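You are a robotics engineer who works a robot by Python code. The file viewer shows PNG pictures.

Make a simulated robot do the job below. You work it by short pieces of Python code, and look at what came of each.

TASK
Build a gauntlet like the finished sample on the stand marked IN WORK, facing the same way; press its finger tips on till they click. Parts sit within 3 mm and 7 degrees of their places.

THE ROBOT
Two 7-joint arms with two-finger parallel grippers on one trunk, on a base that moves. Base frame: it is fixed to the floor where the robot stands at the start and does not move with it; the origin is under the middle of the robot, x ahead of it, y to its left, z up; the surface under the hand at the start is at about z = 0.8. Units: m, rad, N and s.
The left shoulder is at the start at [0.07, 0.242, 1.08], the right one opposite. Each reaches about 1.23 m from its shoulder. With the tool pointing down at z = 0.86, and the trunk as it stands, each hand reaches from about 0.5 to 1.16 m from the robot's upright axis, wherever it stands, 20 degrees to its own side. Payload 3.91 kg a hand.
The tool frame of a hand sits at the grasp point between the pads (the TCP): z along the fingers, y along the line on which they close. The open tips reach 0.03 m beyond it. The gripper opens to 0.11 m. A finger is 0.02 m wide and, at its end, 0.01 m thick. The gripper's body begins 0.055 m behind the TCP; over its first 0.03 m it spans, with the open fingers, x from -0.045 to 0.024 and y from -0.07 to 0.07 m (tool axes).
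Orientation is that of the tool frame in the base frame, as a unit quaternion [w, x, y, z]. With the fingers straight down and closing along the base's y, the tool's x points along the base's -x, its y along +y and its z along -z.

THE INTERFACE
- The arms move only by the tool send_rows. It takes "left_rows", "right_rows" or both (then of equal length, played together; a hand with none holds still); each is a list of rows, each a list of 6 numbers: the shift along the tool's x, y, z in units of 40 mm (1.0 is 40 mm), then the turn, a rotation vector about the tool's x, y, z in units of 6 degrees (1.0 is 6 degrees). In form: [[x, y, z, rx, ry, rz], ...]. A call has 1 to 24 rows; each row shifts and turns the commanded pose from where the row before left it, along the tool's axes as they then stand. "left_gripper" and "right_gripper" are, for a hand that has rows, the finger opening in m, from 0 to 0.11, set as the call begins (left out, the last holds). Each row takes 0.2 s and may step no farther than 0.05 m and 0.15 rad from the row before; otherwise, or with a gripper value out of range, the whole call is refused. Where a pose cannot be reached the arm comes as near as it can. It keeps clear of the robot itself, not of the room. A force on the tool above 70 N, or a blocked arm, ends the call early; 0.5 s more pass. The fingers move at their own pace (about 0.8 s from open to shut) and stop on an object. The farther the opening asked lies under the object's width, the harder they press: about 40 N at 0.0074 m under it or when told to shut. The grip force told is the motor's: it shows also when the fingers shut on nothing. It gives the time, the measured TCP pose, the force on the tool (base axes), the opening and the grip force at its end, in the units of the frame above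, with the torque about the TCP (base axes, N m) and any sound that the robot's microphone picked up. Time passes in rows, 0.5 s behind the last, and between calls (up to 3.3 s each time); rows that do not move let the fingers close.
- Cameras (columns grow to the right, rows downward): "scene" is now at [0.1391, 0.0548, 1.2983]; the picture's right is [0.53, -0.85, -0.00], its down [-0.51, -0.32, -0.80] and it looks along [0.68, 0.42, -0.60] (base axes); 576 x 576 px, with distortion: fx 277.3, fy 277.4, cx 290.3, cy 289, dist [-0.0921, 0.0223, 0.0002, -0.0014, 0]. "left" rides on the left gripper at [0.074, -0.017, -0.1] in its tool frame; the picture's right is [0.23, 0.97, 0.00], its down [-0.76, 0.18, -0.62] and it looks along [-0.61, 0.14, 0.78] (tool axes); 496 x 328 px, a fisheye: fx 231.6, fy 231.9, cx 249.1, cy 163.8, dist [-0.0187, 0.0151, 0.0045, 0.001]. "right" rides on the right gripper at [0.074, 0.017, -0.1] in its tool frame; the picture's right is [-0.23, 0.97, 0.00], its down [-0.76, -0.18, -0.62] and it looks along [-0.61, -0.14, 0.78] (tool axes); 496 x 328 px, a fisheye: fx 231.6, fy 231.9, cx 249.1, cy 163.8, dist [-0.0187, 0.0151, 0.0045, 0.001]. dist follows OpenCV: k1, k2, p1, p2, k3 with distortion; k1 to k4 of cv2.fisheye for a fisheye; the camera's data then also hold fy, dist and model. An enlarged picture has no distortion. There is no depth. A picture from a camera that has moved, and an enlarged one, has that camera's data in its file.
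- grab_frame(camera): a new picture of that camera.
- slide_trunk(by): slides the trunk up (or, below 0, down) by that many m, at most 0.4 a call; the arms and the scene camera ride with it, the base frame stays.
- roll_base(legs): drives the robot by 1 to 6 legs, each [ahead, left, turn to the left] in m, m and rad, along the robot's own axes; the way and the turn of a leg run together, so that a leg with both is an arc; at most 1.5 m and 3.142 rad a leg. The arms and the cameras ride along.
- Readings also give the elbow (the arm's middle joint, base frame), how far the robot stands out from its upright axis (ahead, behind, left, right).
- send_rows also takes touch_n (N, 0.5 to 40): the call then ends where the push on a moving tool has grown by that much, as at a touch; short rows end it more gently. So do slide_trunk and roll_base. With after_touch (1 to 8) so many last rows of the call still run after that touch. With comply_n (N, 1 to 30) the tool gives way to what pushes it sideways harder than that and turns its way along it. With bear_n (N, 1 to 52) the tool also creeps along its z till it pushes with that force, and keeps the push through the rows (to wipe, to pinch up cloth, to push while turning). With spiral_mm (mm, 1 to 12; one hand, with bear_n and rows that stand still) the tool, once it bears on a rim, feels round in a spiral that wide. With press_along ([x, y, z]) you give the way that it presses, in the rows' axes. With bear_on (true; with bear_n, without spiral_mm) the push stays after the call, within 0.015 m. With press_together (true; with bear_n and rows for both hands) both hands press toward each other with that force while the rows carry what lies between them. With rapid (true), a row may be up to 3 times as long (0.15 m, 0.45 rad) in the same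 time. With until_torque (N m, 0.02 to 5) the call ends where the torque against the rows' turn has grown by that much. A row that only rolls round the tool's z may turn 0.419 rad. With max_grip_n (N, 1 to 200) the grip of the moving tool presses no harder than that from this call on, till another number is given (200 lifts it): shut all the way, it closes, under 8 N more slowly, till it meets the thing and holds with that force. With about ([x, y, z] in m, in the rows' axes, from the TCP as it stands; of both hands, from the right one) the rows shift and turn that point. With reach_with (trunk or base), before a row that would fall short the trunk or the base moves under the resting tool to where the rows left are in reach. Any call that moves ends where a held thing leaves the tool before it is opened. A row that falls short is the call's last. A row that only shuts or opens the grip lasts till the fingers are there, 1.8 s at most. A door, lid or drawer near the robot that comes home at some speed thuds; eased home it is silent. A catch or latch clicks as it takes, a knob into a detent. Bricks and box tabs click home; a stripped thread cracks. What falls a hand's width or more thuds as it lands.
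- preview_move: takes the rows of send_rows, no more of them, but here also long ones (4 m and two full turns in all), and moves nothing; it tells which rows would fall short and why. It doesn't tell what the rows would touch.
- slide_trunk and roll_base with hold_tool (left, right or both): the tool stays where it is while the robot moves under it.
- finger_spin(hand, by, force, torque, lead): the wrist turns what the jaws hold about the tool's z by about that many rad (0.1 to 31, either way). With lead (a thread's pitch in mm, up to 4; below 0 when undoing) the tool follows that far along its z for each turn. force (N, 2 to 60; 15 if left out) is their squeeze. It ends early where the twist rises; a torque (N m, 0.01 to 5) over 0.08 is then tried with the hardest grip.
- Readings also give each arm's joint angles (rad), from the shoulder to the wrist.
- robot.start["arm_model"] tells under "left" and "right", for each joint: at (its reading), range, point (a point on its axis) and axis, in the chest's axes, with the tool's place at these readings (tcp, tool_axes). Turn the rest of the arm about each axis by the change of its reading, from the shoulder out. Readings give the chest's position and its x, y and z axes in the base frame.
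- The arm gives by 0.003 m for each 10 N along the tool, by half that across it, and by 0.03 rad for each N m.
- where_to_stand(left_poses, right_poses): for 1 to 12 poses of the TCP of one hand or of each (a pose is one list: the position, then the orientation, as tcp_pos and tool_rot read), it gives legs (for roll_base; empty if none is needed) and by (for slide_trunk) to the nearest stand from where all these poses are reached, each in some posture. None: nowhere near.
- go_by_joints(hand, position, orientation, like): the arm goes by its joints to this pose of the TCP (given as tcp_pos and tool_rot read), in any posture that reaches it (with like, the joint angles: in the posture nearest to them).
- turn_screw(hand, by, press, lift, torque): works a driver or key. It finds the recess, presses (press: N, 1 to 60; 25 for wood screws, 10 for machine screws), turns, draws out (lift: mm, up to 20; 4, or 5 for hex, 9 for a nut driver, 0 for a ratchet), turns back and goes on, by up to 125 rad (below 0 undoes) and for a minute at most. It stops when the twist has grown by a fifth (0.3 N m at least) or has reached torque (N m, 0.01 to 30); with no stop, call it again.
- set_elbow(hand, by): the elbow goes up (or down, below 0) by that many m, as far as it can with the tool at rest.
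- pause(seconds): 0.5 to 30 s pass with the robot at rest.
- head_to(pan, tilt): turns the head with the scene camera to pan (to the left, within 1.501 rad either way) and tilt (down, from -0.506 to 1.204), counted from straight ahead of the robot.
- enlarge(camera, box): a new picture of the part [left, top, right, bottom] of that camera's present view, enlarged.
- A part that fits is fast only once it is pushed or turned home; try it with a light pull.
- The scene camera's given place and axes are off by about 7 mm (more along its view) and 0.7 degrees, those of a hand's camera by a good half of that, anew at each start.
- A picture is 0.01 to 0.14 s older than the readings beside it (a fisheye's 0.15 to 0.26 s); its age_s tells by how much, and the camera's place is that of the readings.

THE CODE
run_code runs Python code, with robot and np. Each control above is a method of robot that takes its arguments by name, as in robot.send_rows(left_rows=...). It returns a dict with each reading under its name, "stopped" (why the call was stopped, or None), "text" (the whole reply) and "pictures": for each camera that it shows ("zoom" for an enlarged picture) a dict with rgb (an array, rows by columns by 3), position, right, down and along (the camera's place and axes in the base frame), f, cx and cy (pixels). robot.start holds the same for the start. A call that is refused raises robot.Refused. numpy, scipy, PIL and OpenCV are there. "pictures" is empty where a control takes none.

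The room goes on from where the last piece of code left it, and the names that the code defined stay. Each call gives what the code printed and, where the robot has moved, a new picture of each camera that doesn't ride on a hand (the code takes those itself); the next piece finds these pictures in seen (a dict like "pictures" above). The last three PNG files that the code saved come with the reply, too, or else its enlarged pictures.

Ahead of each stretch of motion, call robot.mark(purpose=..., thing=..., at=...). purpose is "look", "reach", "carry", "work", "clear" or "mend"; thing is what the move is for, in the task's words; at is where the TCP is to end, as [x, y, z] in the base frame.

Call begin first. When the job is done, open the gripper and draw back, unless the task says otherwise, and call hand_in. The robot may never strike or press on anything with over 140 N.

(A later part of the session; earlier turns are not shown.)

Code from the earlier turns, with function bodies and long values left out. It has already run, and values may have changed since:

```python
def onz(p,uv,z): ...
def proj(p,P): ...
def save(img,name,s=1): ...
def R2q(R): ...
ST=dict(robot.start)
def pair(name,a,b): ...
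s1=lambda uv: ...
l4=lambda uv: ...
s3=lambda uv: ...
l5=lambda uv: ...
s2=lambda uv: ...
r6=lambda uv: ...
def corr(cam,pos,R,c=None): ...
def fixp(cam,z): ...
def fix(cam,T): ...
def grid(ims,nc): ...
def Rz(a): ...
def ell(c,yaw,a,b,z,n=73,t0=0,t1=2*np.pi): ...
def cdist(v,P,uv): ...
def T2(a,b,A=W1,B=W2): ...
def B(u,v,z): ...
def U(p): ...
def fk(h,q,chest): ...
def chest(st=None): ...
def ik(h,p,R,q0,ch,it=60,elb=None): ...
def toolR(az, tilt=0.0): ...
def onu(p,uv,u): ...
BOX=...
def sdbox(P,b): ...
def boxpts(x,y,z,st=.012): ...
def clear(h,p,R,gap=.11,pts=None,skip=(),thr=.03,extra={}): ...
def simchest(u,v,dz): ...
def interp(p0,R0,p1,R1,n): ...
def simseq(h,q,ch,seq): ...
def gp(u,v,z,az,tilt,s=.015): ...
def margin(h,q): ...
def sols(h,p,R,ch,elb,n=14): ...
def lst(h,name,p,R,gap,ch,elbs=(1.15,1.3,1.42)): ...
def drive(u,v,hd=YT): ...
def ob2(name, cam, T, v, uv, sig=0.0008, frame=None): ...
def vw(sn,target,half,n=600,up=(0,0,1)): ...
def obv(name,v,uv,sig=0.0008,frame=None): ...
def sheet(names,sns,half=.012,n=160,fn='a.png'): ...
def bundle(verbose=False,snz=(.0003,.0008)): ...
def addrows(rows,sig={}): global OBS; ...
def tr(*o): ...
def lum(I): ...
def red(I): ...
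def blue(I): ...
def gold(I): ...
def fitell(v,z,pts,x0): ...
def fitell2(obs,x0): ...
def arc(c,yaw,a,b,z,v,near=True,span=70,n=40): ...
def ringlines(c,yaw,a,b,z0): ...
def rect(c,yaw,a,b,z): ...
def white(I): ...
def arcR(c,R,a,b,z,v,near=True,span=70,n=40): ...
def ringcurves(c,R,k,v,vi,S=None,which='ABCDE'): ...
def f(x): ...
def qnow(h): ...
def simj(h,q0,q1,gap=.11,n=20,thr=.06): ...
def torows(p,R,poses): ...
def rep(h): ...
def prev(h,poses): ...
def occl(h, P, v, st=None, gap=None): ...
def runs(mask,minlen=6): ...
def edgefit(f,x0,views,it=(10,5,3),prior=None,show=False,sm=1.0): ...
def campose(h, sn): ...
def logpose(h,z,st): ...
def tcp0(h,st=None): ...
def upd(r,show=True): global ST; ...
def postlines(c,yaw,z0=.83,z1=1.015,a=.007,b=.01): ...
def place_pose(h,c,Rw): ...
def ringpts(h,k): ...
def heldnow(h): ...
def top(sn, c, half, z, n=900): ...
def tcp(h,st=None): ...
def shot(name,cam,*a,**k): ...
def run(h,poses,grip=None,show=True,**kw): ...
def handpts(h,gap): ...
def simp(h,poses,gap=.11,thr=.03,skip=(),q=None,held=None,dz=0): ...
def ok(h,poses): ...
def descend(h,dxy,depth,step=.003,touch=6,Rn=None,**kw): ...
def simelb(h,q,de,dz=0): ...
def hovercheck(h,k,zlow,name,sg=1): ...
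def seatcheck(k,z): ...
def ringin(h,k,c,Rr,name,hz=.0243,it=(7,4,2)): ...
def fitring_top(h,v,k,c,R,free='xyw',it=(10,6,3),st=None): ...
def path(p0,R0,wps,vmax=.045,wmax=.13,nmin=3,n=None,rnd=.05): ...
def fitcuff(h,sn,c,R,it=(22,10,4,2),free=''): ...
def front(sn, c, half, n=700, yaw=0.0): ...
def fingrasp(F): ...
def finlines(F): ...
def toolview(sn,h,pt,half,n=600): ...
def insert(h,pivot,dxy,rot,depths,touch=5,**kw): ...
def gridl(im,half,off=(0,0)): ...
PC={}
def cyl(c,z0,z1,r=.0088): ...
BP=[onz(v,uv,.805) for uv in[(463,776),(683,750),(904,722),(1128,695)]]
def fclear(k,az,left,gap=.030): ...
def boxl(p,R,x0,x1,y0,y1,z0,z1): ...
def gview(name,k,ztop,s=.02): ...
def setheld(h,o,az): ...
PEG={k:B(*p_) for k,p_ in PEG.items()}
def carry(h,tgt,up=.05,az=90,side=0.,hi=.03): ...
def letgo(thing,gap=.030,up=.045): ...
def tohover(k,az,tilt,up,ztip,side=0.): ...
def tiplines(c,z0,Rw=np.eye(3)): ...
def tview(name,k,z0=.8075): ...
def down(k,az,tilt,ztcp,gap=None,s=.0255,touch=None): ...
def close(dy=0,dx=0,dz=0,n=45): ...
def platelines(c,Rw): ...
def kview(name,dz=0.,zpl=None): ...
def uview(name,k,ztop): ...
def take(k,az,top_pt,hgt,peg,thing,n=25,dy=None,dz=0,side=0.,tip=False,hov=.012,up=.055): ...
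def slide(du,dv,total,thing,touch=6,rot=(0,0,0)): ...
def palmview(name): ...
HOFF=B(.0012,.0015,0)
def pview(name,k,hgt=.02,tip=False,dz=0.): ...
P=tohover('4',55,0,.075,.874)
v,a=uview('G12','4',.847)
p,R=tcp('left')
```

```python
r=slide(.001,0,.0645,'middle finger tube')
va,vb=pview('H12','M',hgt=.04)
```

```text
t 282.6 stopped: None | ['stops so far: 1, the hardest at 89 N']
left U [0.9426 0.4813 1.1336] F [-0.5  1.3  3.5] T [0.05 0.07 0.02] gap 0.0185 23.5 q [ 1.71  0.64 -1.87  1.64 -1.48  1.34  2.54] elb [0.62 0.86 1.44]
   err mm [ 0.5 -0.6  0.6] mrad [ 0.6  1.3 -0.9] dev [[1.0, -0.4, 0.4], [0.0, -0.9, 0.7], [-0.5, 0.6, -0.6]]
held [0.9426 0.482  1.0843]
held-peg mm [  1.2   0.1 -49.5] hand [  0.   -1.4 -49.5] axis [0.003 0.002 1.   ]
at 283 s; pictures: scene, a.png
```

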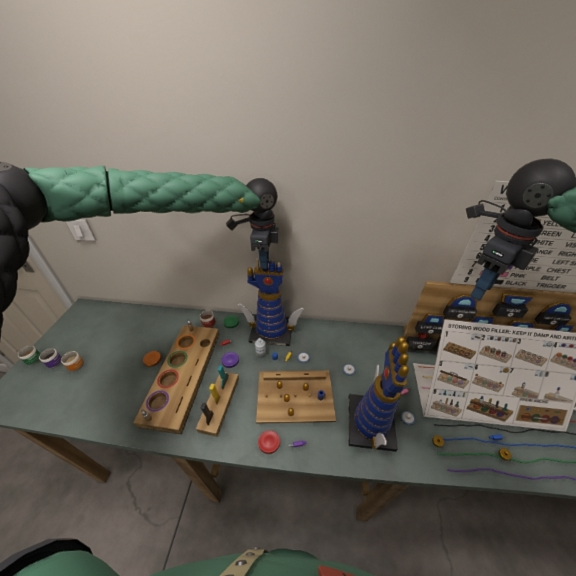

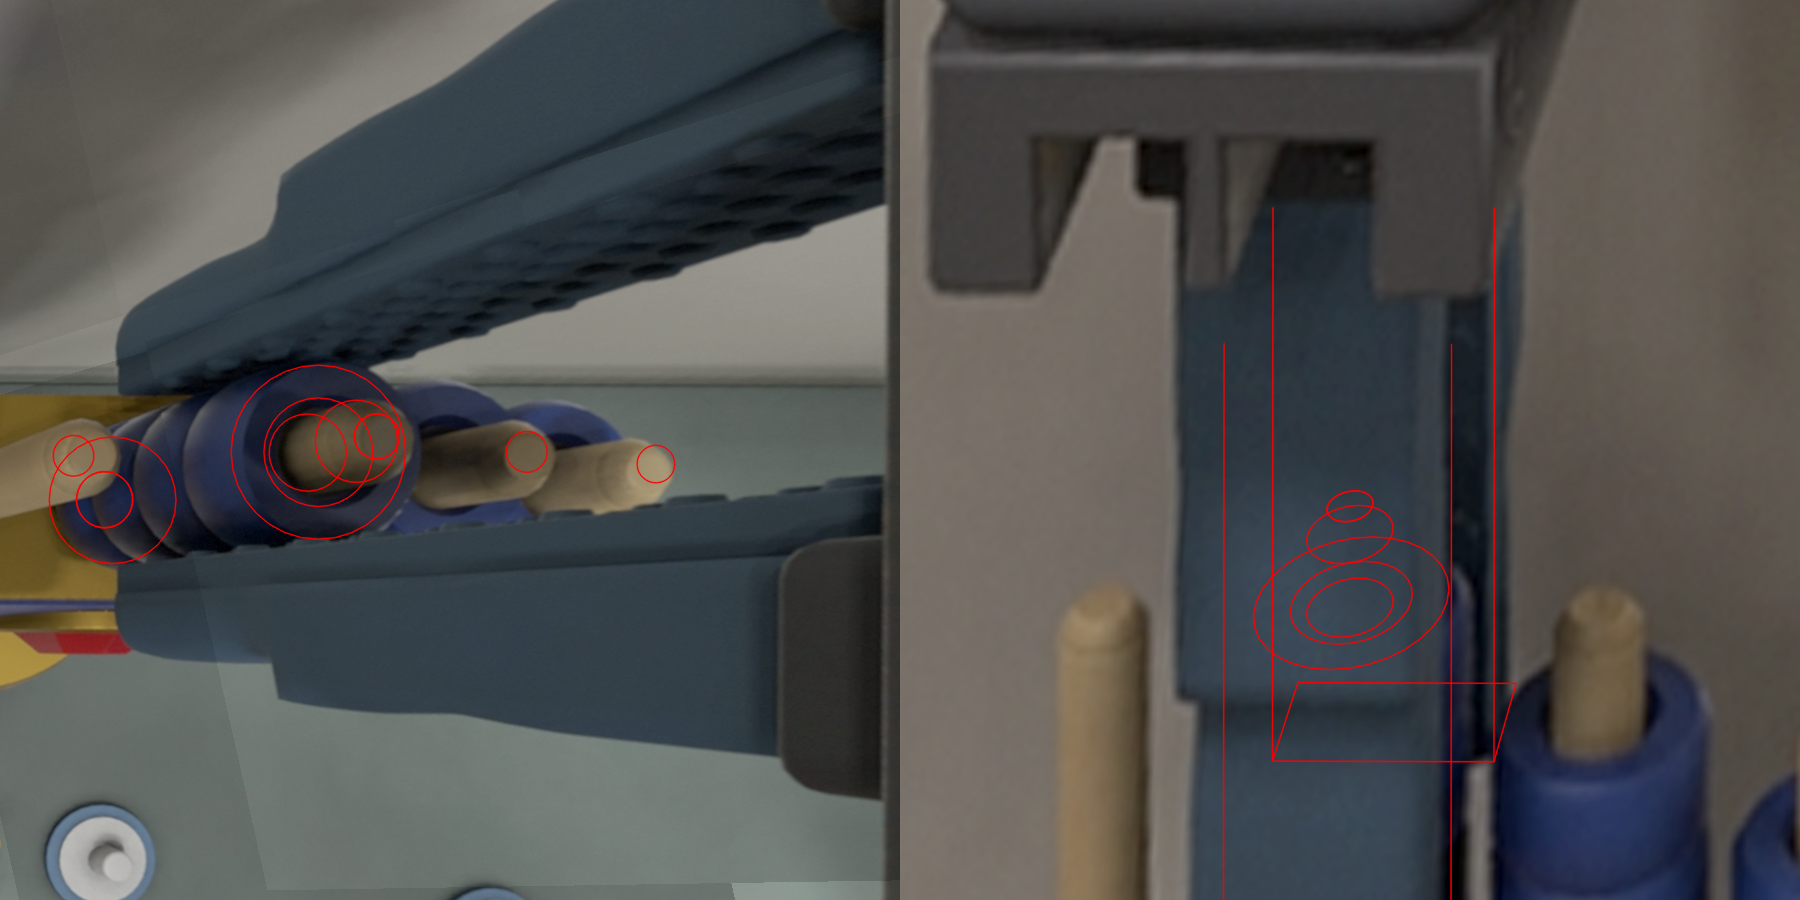

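```python
letgo('middle finger tube',up=.06)
P=tohover('3a',55,0,.075,.864)
simp('left',P,gap=.03,skip=('tray',),thr=.045); assert ok('left',P)
robot.mark(purpose='reach',thing='index finger tube',at=list(map(float,P[-1][0])))
r=run('left',P)
v,a=uview('G13','3a',.837); save(np.hstack([a,palmview('Q9')]),'a.png')
```

```text
t 284.1 stopped: None | ['stops so far: 1, the hardest at 89 N']
left U [0.9429 0.481  1.1336] F [-0.5  0.2 -0.9] T [-0.03 -0.01  0.02] gap 0.0295 0.1 q [ 1.71  0.64 -1.87  1.64 -1.48  1.34  2.54] elb [0.62 0.86 1.44]
   err mm [ 0.3 -0.2 -0. ] mrad [ 1.2  2.  -0.6] dev [[-0.1, 0.1, 0.8], [0.8, -0.6, -0.8], [-0.3, 0.2, 0.0]]
15 rows; q [ 1.44  0.38 -2.05  1.92 -1.9   1.12  2.61] margin 0.37 q6min 1.12 elb [0.69 0.73 1.3 ] {'fing-palm': (33, 0), 'fing-thumb': (36, 0), 'fing-pegs': (9, 0), 'body-wall': (27, 0), 'wrist-wall': (37, 0), 'fore-wall': (44, 0), 'body-sample': (35, 12)}
t 287.5 stopped: None | ['stops so far: 1, the hardest at 89 N']
left U [0.6888 0.2799 0.8861] F [ 0.7 -0.2 -0.1] T [-0.03 -0.01  0.04] gap 0.0295 0.0 q [ 1.44  0.37 -2.05  1.92 -1.9   1.13  2.62] elb [0.68 0.73 1.3 ]
   err mm [ 2.8 -2.3 -1.9] mrad [-0.8  1.5  5.7] dev [[0.3, 0.4, 0.6], [-0.3, -0.4, -0.6]]
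at 287 s; pictures: scene, a.png
```

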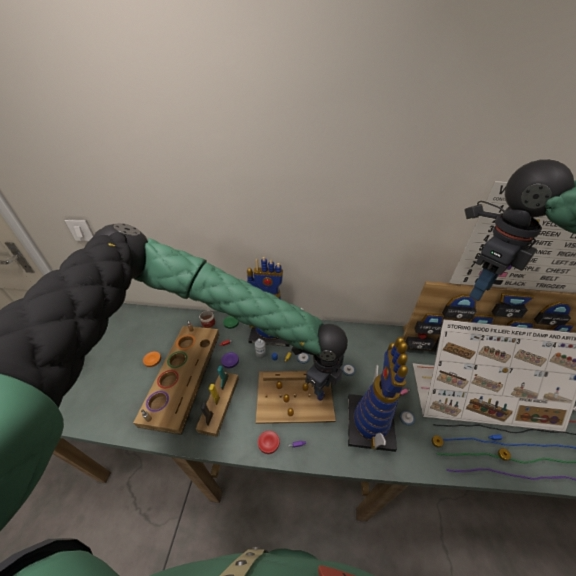

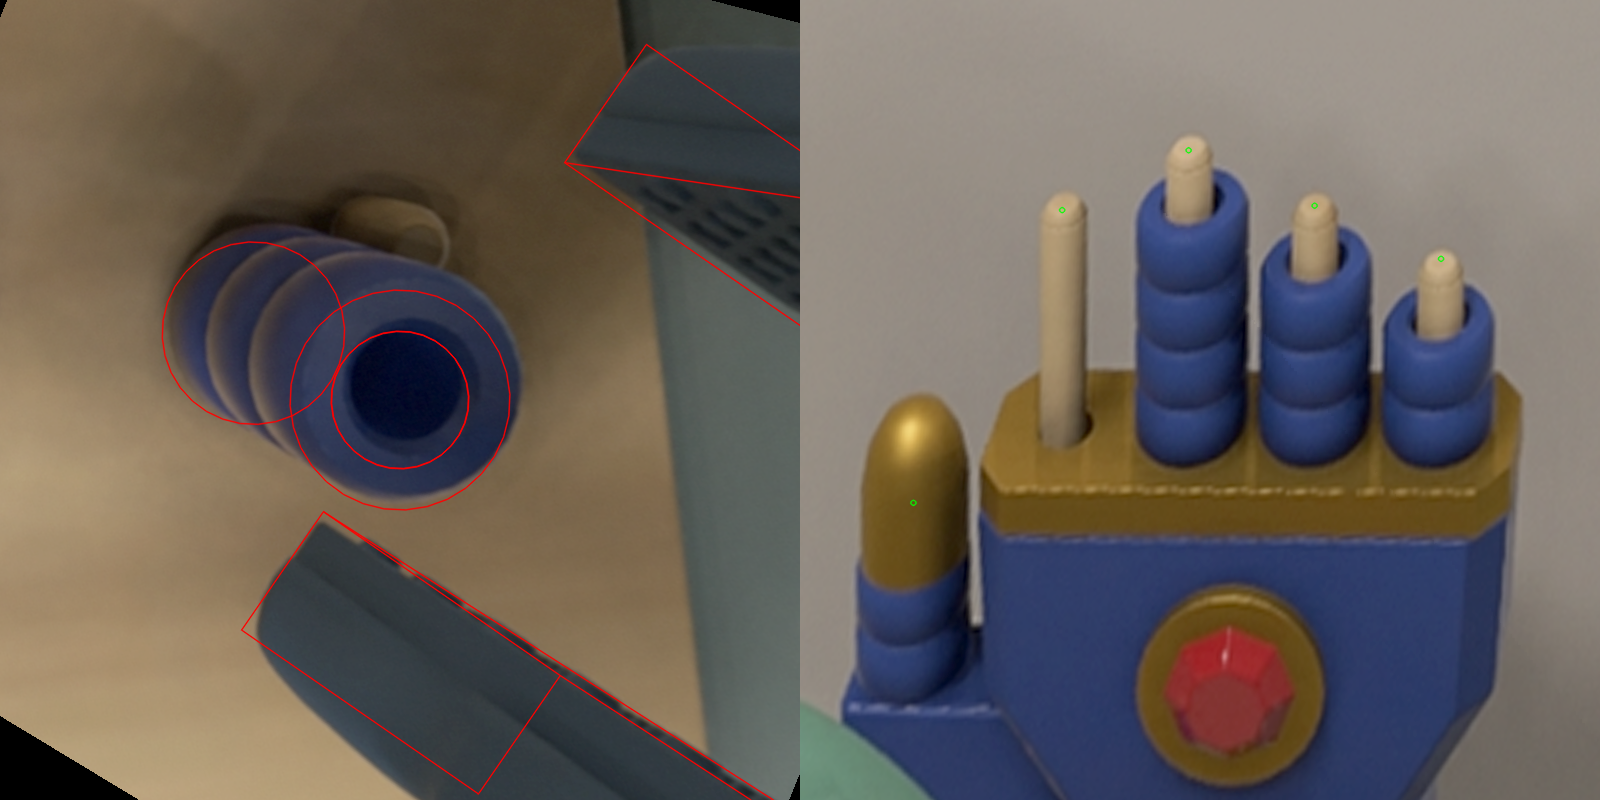

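```python
PC['3a']=onz(v,(412,385),.837)
print([ (z,np.round(U(onz(v,(420,245),z)-PC['3a'])*1000,1)) for z in(.815,.818,.821)], np.round(U(BP[3]-B(.6856,.2821,.805))*1000,1))
r=down('3a',55,0,.854)
v,a=uview('G14','3a',.837); save(a,'a.png')
p,R=tcp('left'); print('in tool',np.round(R.T@(PC['3a']-p)*1000,1))
```

```text
[(0.815, array([  8.3, -11.3, -22. ])), (0.818, array([  8.7,  -9.8, -19. ])), (0.821, array([  9.1,  -8.4, -16. ]))] [  9.1 -11.6   0. ]
t 288.7 stopped: None | ['stops so far: 1, the hardest at 89 N']
left U [0.6869 0.2815 0.8545] F [0.8 0.4 0.7] T [ 0.01 -0.01  0.02] gap 0.0295 0.1 q [ 1.41  0.36 -2.07  1.9  -1.94  1.11  2.63] elb [0.68 0.73 1.29]
   err mm [-0.2  0.3  0.5] mrad [-0.3 -4.3 -1.7] dev [[0.1, 1.2, 0.6], [-0.5, -0.6, 0.4], [0.2, -0.3, -0.5]]
in tool [-0.2  0.3 17.5]
at 289 s; pictures: scene, a.png
```

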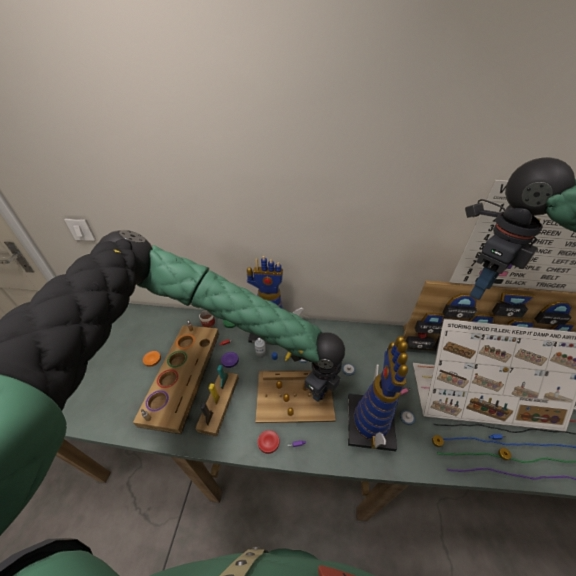

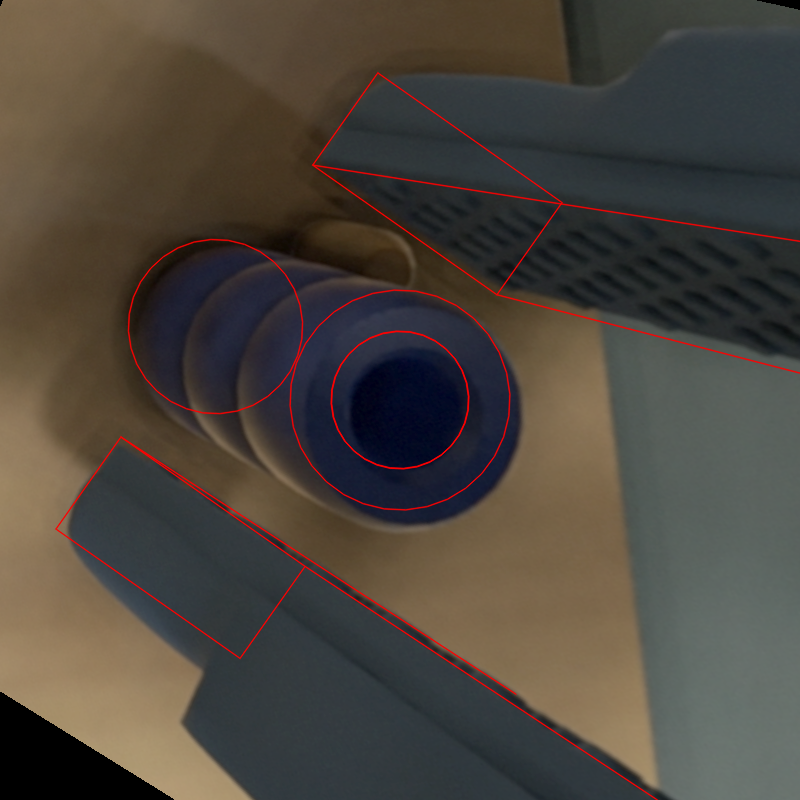

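```python
def take(k,az,top_pt,hgt,peg,thing,n=25,dy=None,dz=0,side=0.,hov=.012,up=.055,xo=.0005,hi=.032):
    p,R=tcp('left'); o=R.T@(top_pt-[0,0,hgt]-p); print('in tool',np.round(o*1000,1))
    dy=o[1] if dy is None else dy
    r=close(dy=dy,dx=o[0]-xo,dz=dz,n=n); assert not r['stopped'] and .015<ST['left_finger_gap']<.02
    setheld('left',(xo,0,o[2]+dz),az)
    P=carry('left',PEG[peg]+HOFF*.7+[0,0,hov],side=side,up=up,hi=hi)
    simp('left',P,gap=.018,skip=('tray',)); assert ok('left',P)
    robot.mark(purpose='carry',thing=thing,at=list(map(float,P[-1][0])))
    return run('left',P)
r=take('3a',55,onz(v,(414,415),.837),.03,'I','index finger tube',hov=.014,side=.006)
va,vb=pview('H13','I',hgt=.03)
```

```text
in tool [-1.9 -0.2 47.5]
t 289.7 stopped: None | ['stops so far: 1, the hardest at 89 N']
left U [0.6853 0.2803 0.8541] F [-0.3  0.5  1.5] T [ 0.01 -0.03 -0.01] gap 0.0187 21.8 q [ 1.41  0.36 -2.07  1.9  -1.94  1.11  2.63] elb [0.68 0.73 1.28]
   err mm [-0.2  0.7 -0.4] mrad [ 1.2 -1.5 -0.9] dev [[-0.1, 1.1, -0.8], [-0.2, 0.3, 0.0], [0.2, -0.7, 0.4]]
15 rows; q [ 1.77  0.68 -1.87  1.64 -1.43  1.38  2.49] margin 0.38 q6min 1.11 elb [0.61 0.87 1.46] {'fing-pegs': (22, 14), 'body-wall': (28, 14)}
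t 293.2 stopped: None | ['stops so far: 1, the hardest at 89 N']
left U [0.9423 0.5052 1.1834] F [ 0.2  0.2 -1.2] T [-0.   -0.01  0.  ] gap 0.0187 21.8 q [ 1.76  0.69 -1.86  1.66 -1.44  1.39  2.51] elb [0.61 0.88 1.46]
   err mm [ 0.3  0.8 -1.5] mrad [-1.9  0.9 -0.8] dev [[-0.1, 0.2, 0.0], [0.4, 0.5, -1.5], [-0.3, -0.8, 1.5]]
held-peg mm [ 1.1  1.7 12.5] hand [-0.1  0.2 12.5] axis [0.001 0.002 1.   ]
at 293 s; pictures: scene, a.png
```

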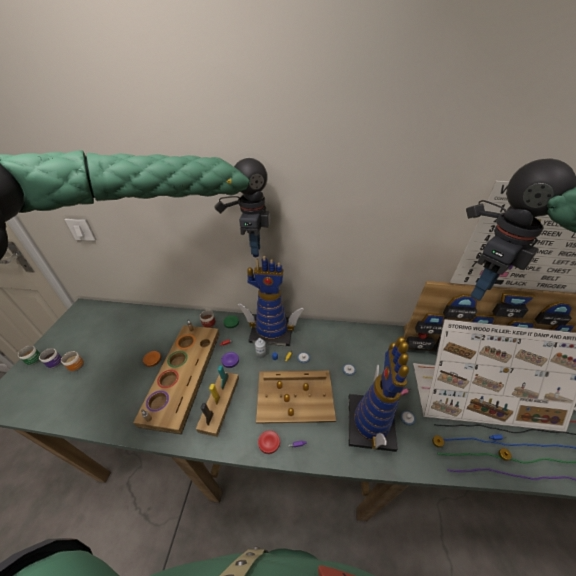

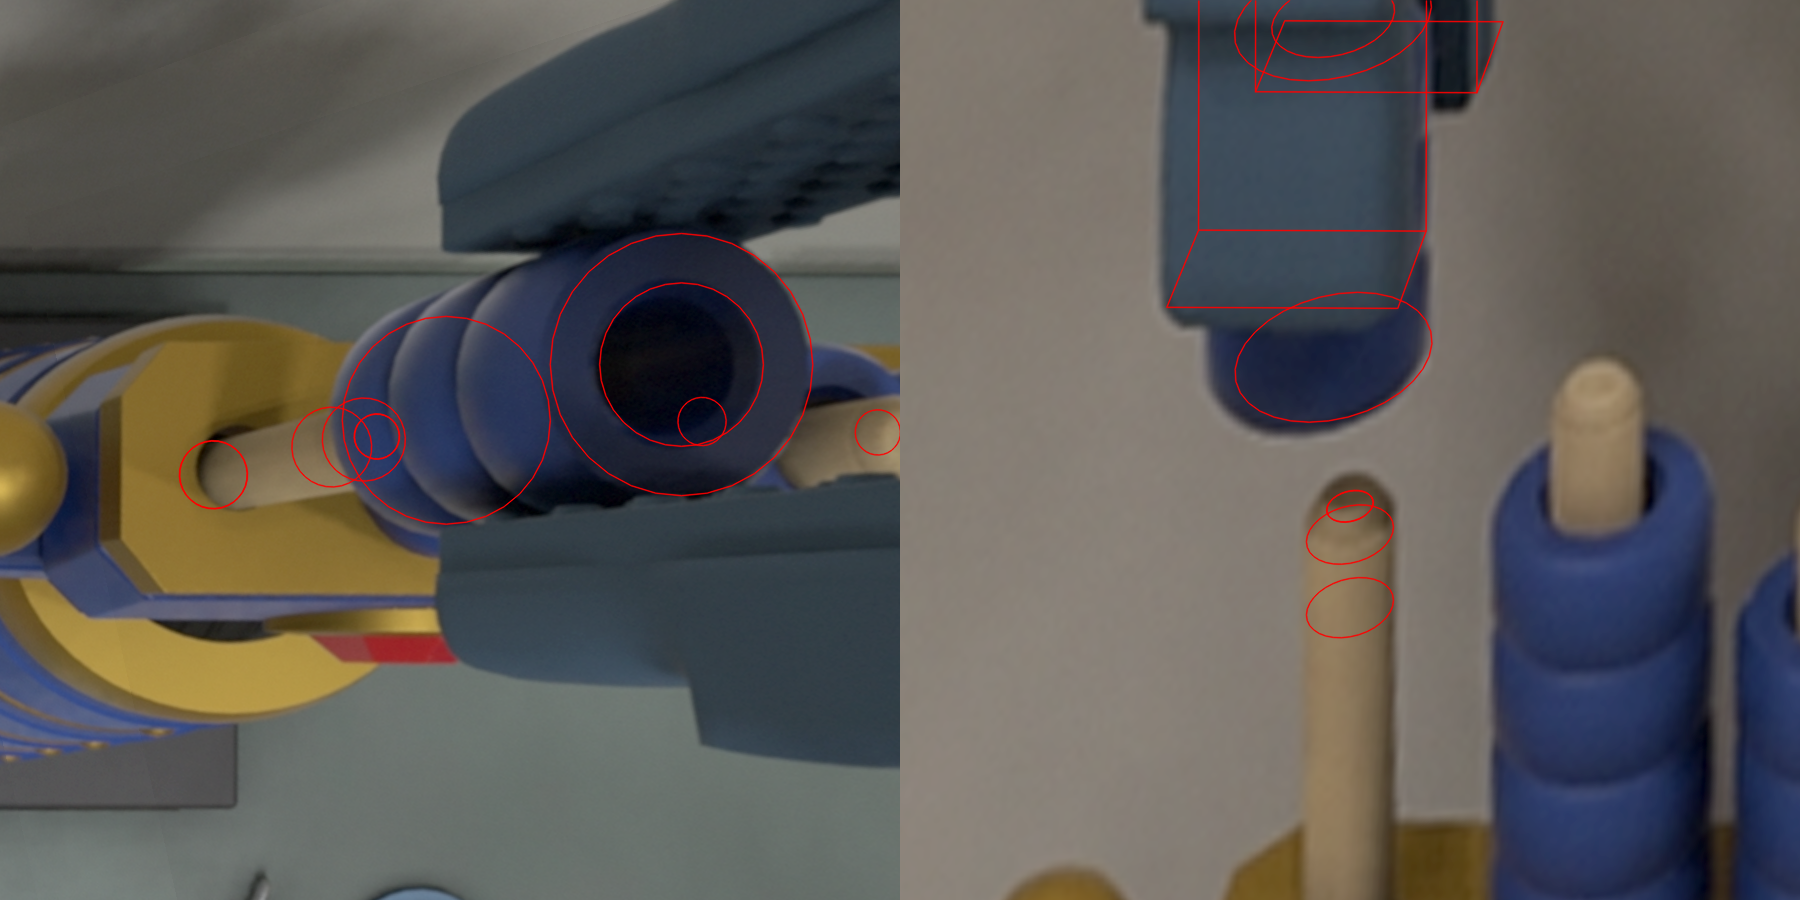

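```python
r=slide(0,-.0026,.0525,'index finger tube')
va,vb=pview('H14','I',hgt=.03)
```

```text
t 295.9 stopped: None | ['stops so far: 1, the hardest at 89 N']
left U [0.9423 0.5027 1.1317] F [-0.1 -0.3  0.1] T [-0.03  0.01  0.05] gap 0.0187 22.2 q [ 1.71  0.68 -1.88  1.65 -1.49  1.33  2.51] elb [0.61 0.88 1.44]
   err mm [-0.   0.1  0.8] mrad [-0.4  1.   0.1] dev [[-0.7, 0.5, 1.1], [0.7, -0.4, 0.6], [0.0, -0.1, -0.8]]
held [0.9424 0.5033 1.0842]
held-peg mm [  1.1  -0.8 -39.1] hand [ -0.1  -2.3 -39.1] axis [0.002 0.002 1.   ]
at 296 s; pictures: scene, a.png
```

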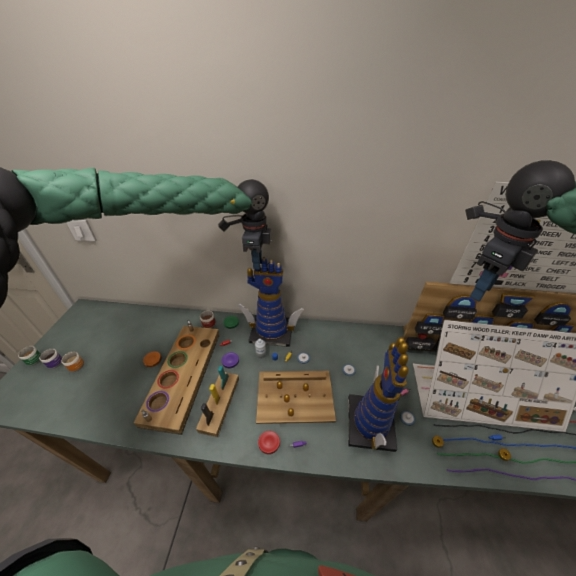

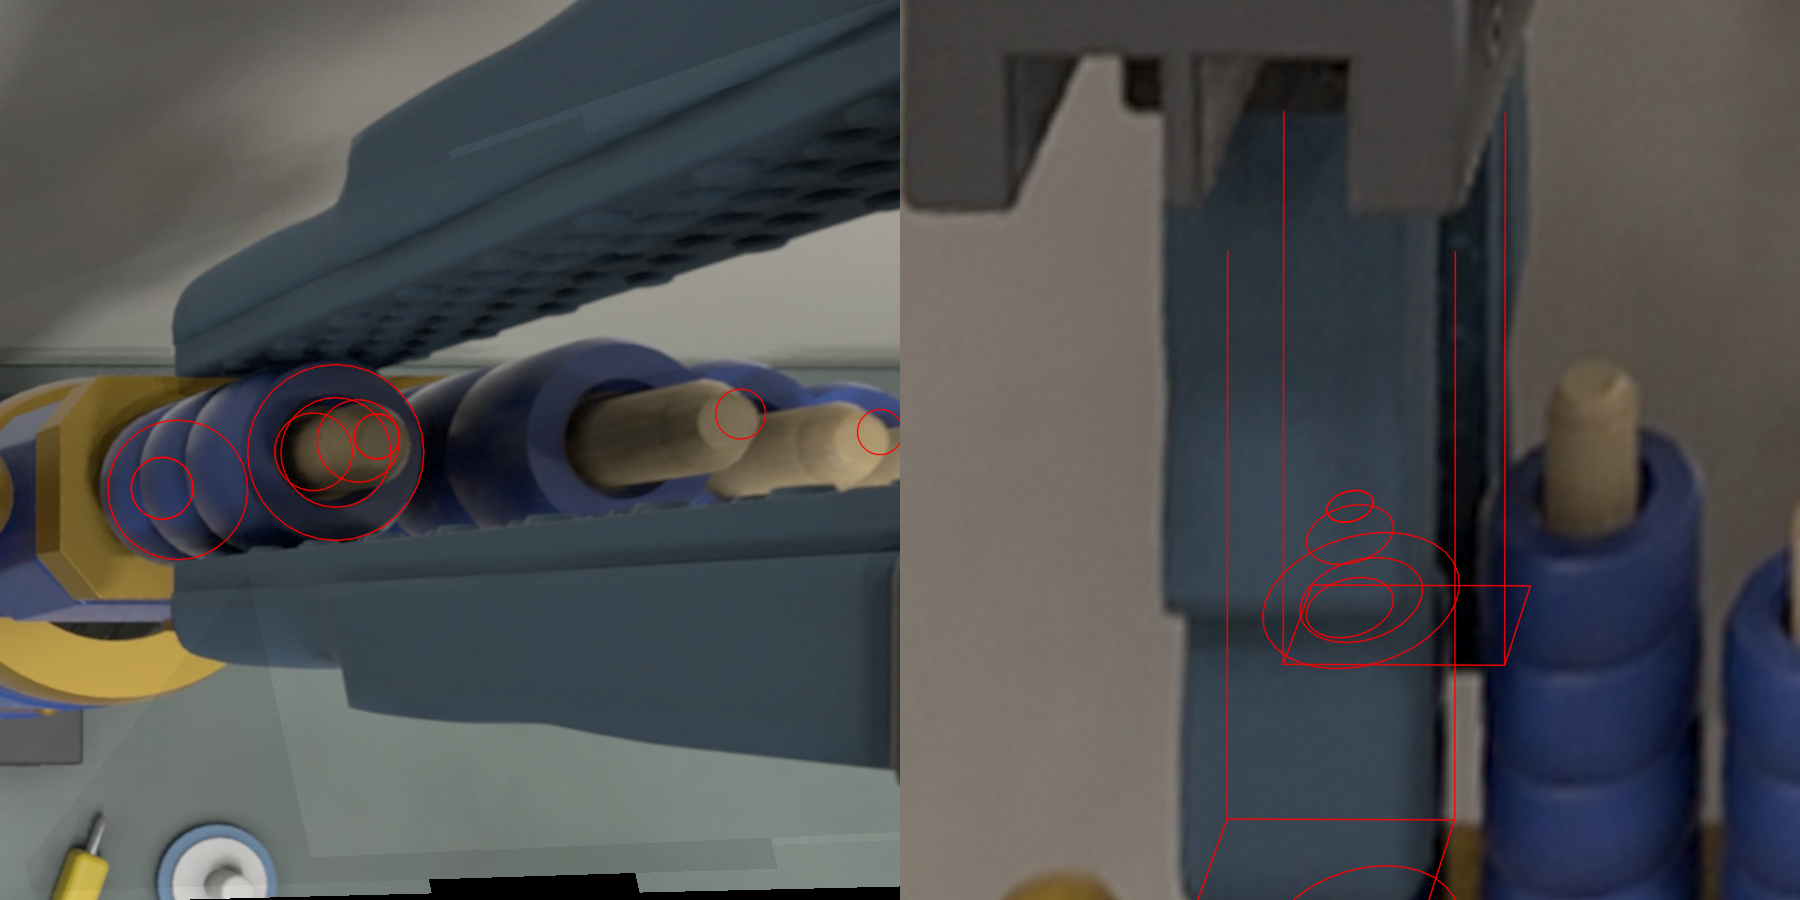

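```python
BP+= [np.array([*PC[k][:2],.805]) for k in('2a','2b','3a','3b','4','t4')]
AZ=[0,10,20,30,40,45,50,55,60,65,70,75]; print('  ',AZ)
for k in('t1','t2','t3','t5'): print(k,[round(fclear(k,a,['t1','t2','t3','t5'])*1000) for a in AZ])
letgo('index finger tube',up=.06)
BOX['pegs']=(.932,.952,.428,.514,1.076,1.134)
P=tohover('t5',55,0,.075,.858,side=.004)
simp('left',P,gap=.03,skip=('tray',)); assert ok('left',P)
robot.mark(purpose='reach',thing='little finger tip',at=list(map(float,P[-1][0])))
r=run('left',P)
def tiplines(c,z0,Rw=np.eye(3)):
    c=np.array([c[0],c[1],z0]); return [c+np.array([[r_*np.cos(a),r_*np.sin(a),z] for a in np.linspace(0,2*np.pi,33)])@Rw.T for r_,z in((.0086,0),(.0088,.014),(.0055,.025))]
v,a=tview('G15','t5',.807); save(np.hstack([a,palmview('Q10')]),'a.png')
```

```text
[0, 10, 20, 30, 40, 45, 50, 55, 60, 65, 70, 75]
t1 [8, 9, 5, 1, -2, -4, -5, -6, -7, -7, -7, -8]
t2 [9, 10, 10, 8, 6, 5, 3, 2, 2, 1, 1, 1]
t3 [-4, -4, -3, -3, -4, -4, -4, -2, 0, 2, 4, 5]
t5 [7, 6, 8, 12, 16, 18, 20, 19, 16, 14, 12, 10]
t 296.5 stopped: None | ['stops so far: 1, the hardest at 89 N']
left U [0.9427 0.5027 1.1319] F [-0.1 -0.8  0. ] T [0.01 0.01 0.03] gap 0.0305 0.0 q [ 1.71  0.67 -1.88  1.65 -1.48  1.34  2.51] elb [0.61 0.88 1.44]
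   err mm [0.4 0.  0.2] mrad [ 0.1  0.8 -0.2] dev [[0.0, 0.6, 0.2], [0.8, -0.5, 0.1], [-0.4, -0.0, -0.2]]
15 rows; q [ 1.42  0.54 -2.1   2.1  -2.02  1.13  2.66] margin 0.35 q6min 1.13 elb [0.65 0.81 1.3 ] {'fing-thumb': (25, 0), 'fing-pegs': (4, 0), 'body-wall': (27, 0)}
t 300.0 stopped: None | ['stops so far: 1, the hardest at 89 N']
left U [0.6272 0.3661 0.882 ] F [ 0.6 -0.5  0.2] T [-0.02 -0.02 -0.02] gap 0.0305 0.0 q [ 1.43  0.53 -2.1   2.11 -2.03  1.14  2.68] elb [0.65 0.81 1.3 ]
   err mm [-1.  -0.8  0. ] mrad [2.6 1.3 3.2] dev [[-1.5, -0.2, 0.2], [0.5, -0.5, -0.2], [1.0, 0.8, -0.0]]
at 300 s; pictures: scene, a.png
```

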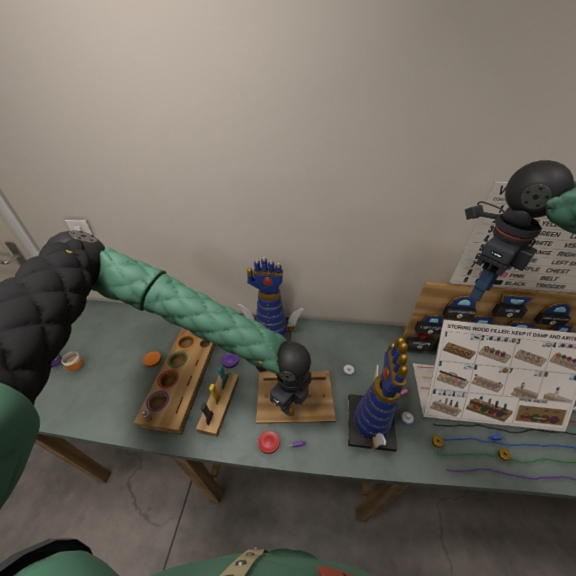

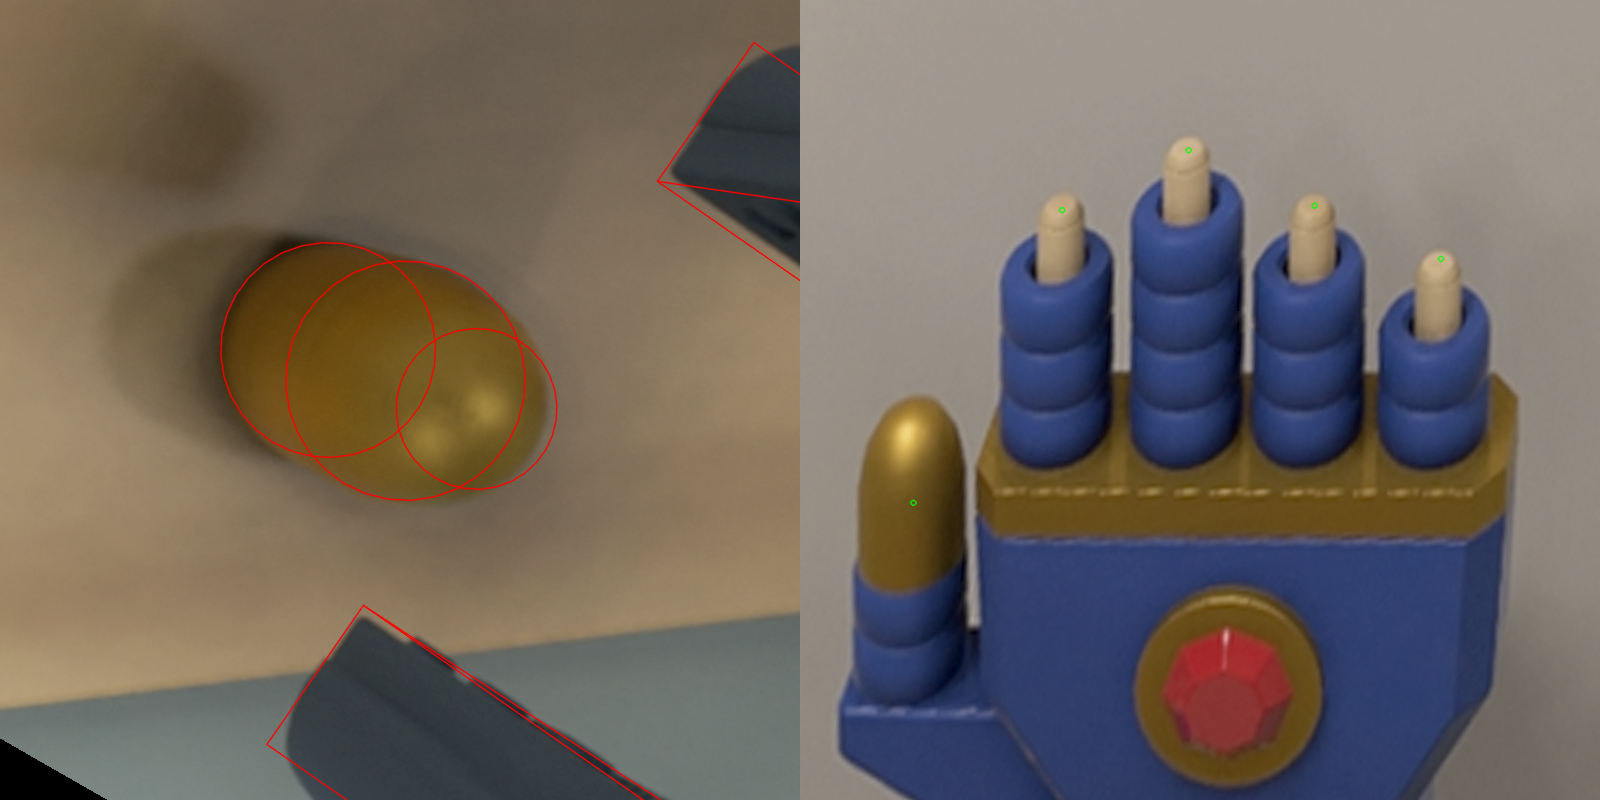

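```python
r=down('t5',55,0,.8425)
v,a=tview('G16','t5',.807); save(a,'a.png')
p,R=tcp('left'); print('in tool',np.round(R.T@(np.array([*PC['t5'][:2],.807])-p)*1000,1), proj(v,np.array([*PC['t5'][:2],.807])))
```

```text
t 301.6 stopped: None | ['stops so far: 1, the hardest at 89 N']
left U [0.6289 0.3667 0.8427] F [-0.5  0.3  0. ] T [-0.    0.02 -0.01] gap 0.0305 0.0 q [ 1.36  0.53 -2.1   2.06 -2.08  1.12  2.65] elb [0.64 0.81 1.27]
   err mm [ 0.7 -0.1  0.2] mrad [-2.5  0.4 -2.2] dev [[0.3, 0.9, 0.5], [1.0, -1.1, -0.1], [-0.7, 0.1, -0.2]]
in tool [-0.2 -0.7 35.7] [327.9326 349.158 ]
at 302 s; pictures: scene, a.png
```

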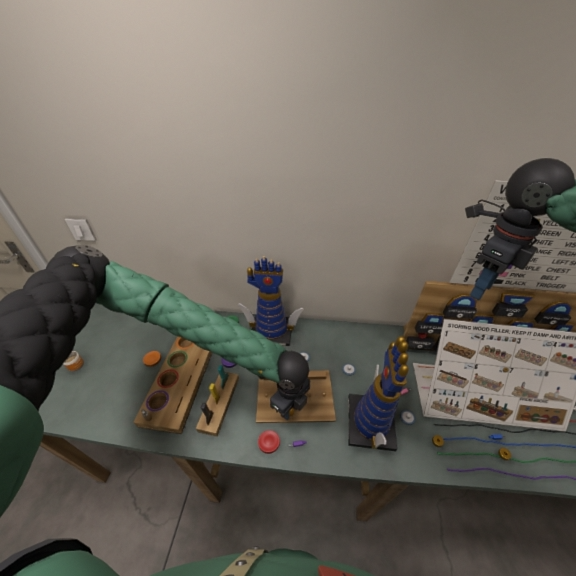

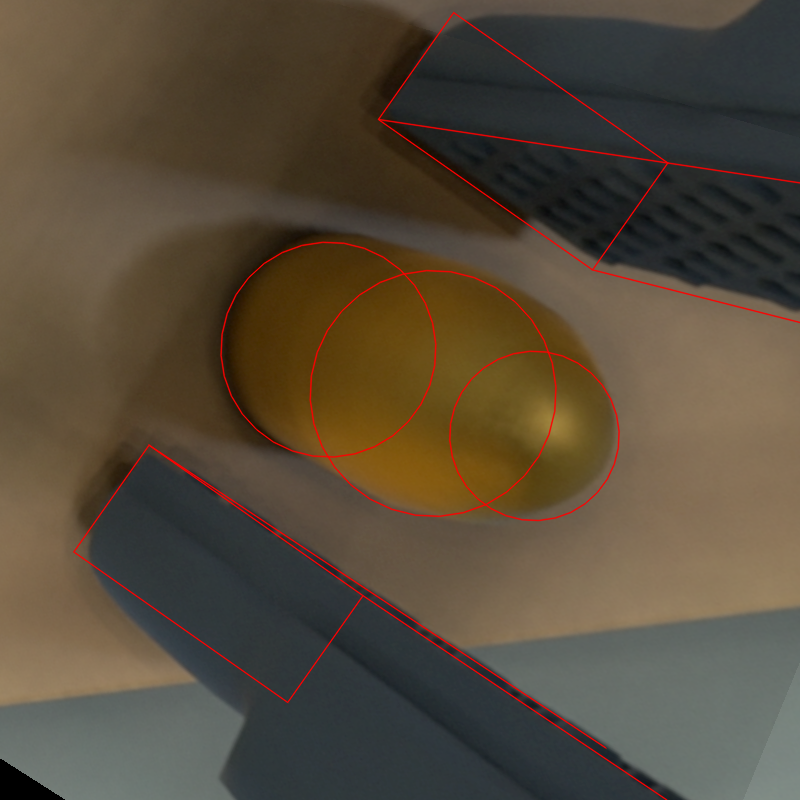

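```python
r=take('t5',55,onz(v,(335,342),.807),0,'P','little finger tip',n=45,hov=.012,side=-.004,hi=.036)
va,vb=pview('H15','P',tip=True)
```

```text
in tool [-0.4  0.1 35.7]
t 302.9 stopped: None | ['stops so far: 1, the hardest at 89 N']
left U [0.629  0.3661 0.8427] F [-0.9 -0.6 -0.4] T [ 0.    0.04 -0.04] gap 0.0169 39.7 q [ 1.36  0.53 -2.1   2.06 -2.08  1.12  2.65] elb [0.64 0.81 1.27]
   err mm [ 0.5  0.1 -0. ] mrad [-0.6  0.6 -1.1] dev [[0.2, 1.1, 0.3], [0.8, -1.0, -0.4], [-0.5, -0.1, 0.0]]
15 rows; q [ 1.71  0.59 -1.83  1.61 -1.46  1.37  2.56] margin 0.35 q6min 1.12 elb [0.64 0.83 1.44] {'fing-table': (27, 0), 'fing-pegs': (-2, 14), 'body-wall': (27, 14)}
t 306.4 stopped: None | ['stops so far: 1, the hardest at 89 N']
left U [0.9422 0.4394 1.1624] F [0.  0.1 0.9] T [ 0.01  0.05 -0.02] gap 0.0169 39.4 q [ 1.71  0.6  -1.82  1.64 -1.48  1.39  2.58] elb [0.64 0.84 1.44]
   err mm [-0.4  0.9  0.2] mrad [ 1.1 -1.9  0.1] dev [[-1.0, 1.2, 0.5], [0.6, -0.3, -0.4], [0.4, -0.9, -0.2]]
held-peg mm [ 0.5  2.  12.2] hand [-0.7  0.5 12.2] axis [-0.002 -0.001  1.   ]
at 306 s; pictures: scene, a.png
```

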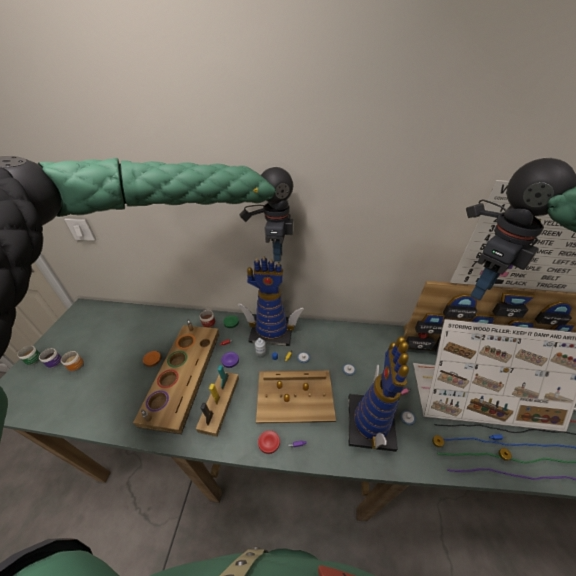

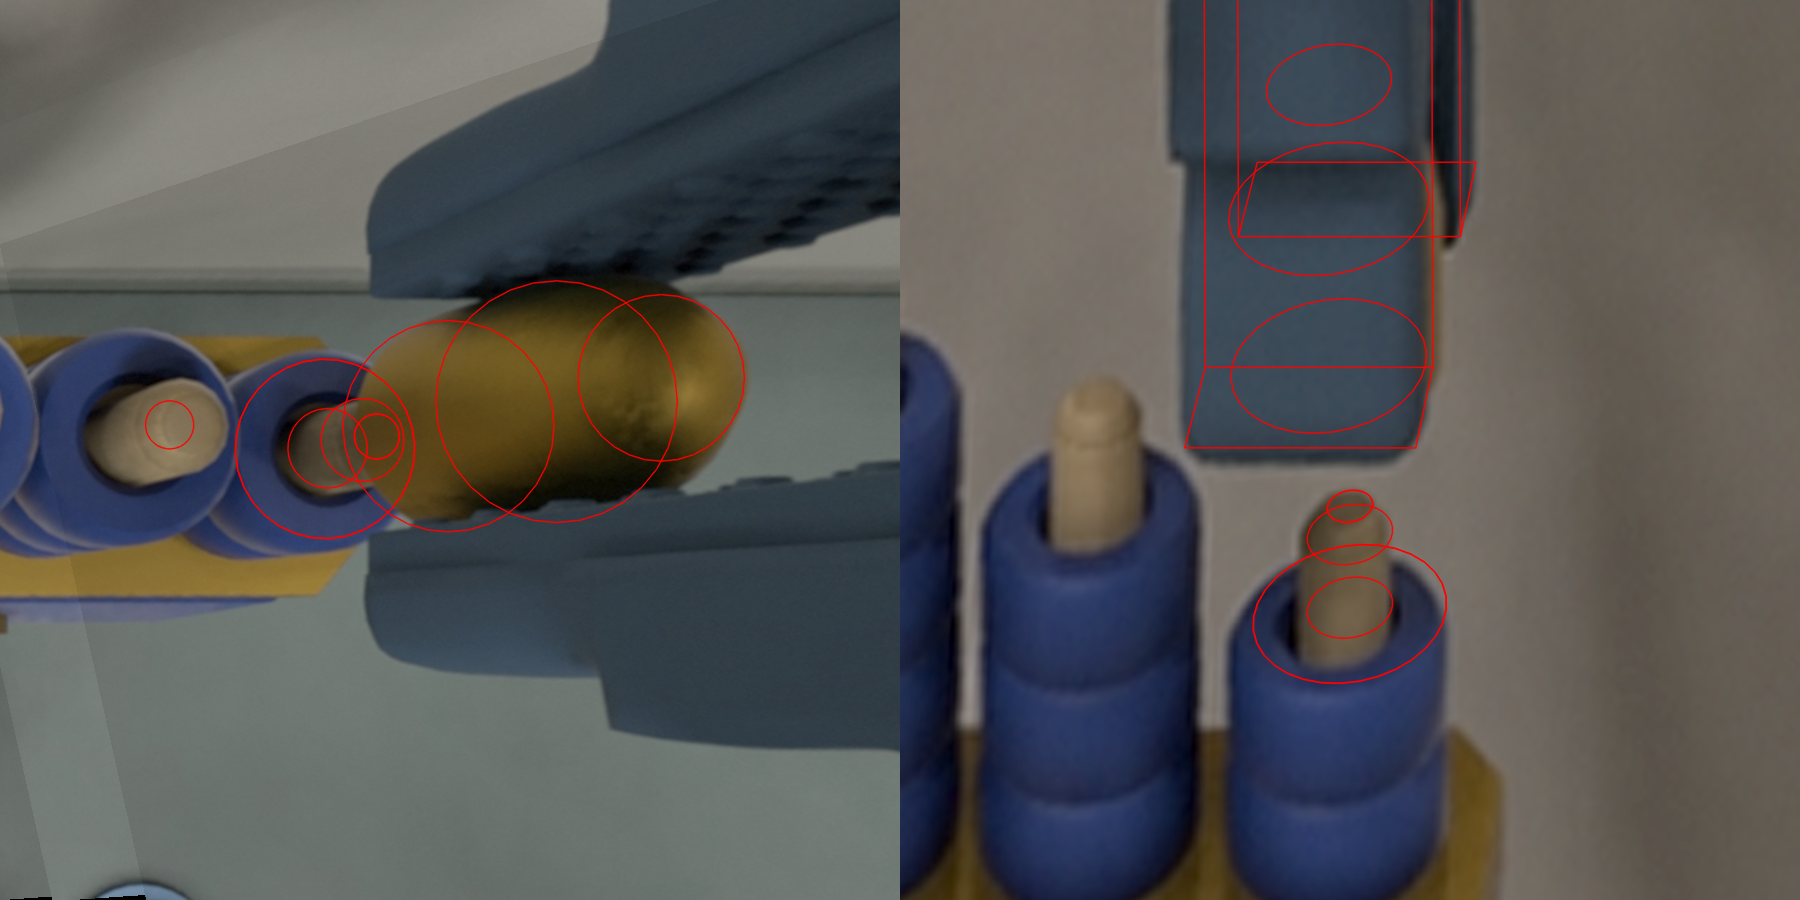

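```python
def tipon(du,dv,k,thing):
    c,Rw=heldnow('left'); home=PEG[k][2]-.0095; d=c[2]-home
    r=slide(du,dv,d-.0045,thing,touch=7); c,Rw=heldnow('left'); left=c[2]-home; print('left to go',round(left*1000,1))
    if left>.0068: print('NOT ON'); return r
    robot.mark(purpose='work',thing=thing,at=list(map(float,tcp('left')[0]-[0,0,left])))
    tot=left+.0075; r=insert('left',c,(0,0),(0,0,0),np.linspace(0,tot,7)[1:],touch=30); print('to home',round((heldnow('left')[0][2]-home)*1000,1)); return r
r=tipon(.0005,0,'P','little finger tip')
va,vb=pview('H16','P',tip=True)
```

```text
t 307.5 stopped: None | ['stops so far: 1, the hardest at 89 N']
left U [0.9423 0.4391 1.1457] F [-0.  -0.7  1.5] T [0.   0.   0.03] gap 0.0169 40.2 q [ 1.69  0.59 -1.82  1.63 -1.49  1.37  2.59] elb [0.64 0.84 1.43]
   err mm [-0.4 -0.3  0.5] mrad [ 0.5  0.2 -0.4] dev [[-1.2, 1.1, 0.9], [0.3, -1.7, 0.0], [0.4, 0.3, -0.5]]
held [0.9424 0.4396 1.11  ]
left to go 5.0
t 309.2 stopped: None | ['heard: snap', 'stops so far: 1, the hardest at 89 N']
left U [0.9418 0.438  1.1391] F [-1.9 -0.5 14.3] T [ 0.03  0.05 -0.01] gap 0.0169 40.7 q [ 1.68  0.59 -1.82  1.62 -1.5   1.37  2.58] elb [0.64 0.84 1.43]
   err mm [-0.5 -1.2  5.9] mrad [ 1.8 -2.1 -0.7] dev [[0.5, -0.3, -0.2], [-0.5, 0.3, 0.2]]
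to home -1.6
held-peg mm [  0.2   0.6 -11.1] hand [ -1.   -0.9 -11.1] axis [-0.004 -0.003  1.   ]
at 309 s; pictures: scene, a.png
```

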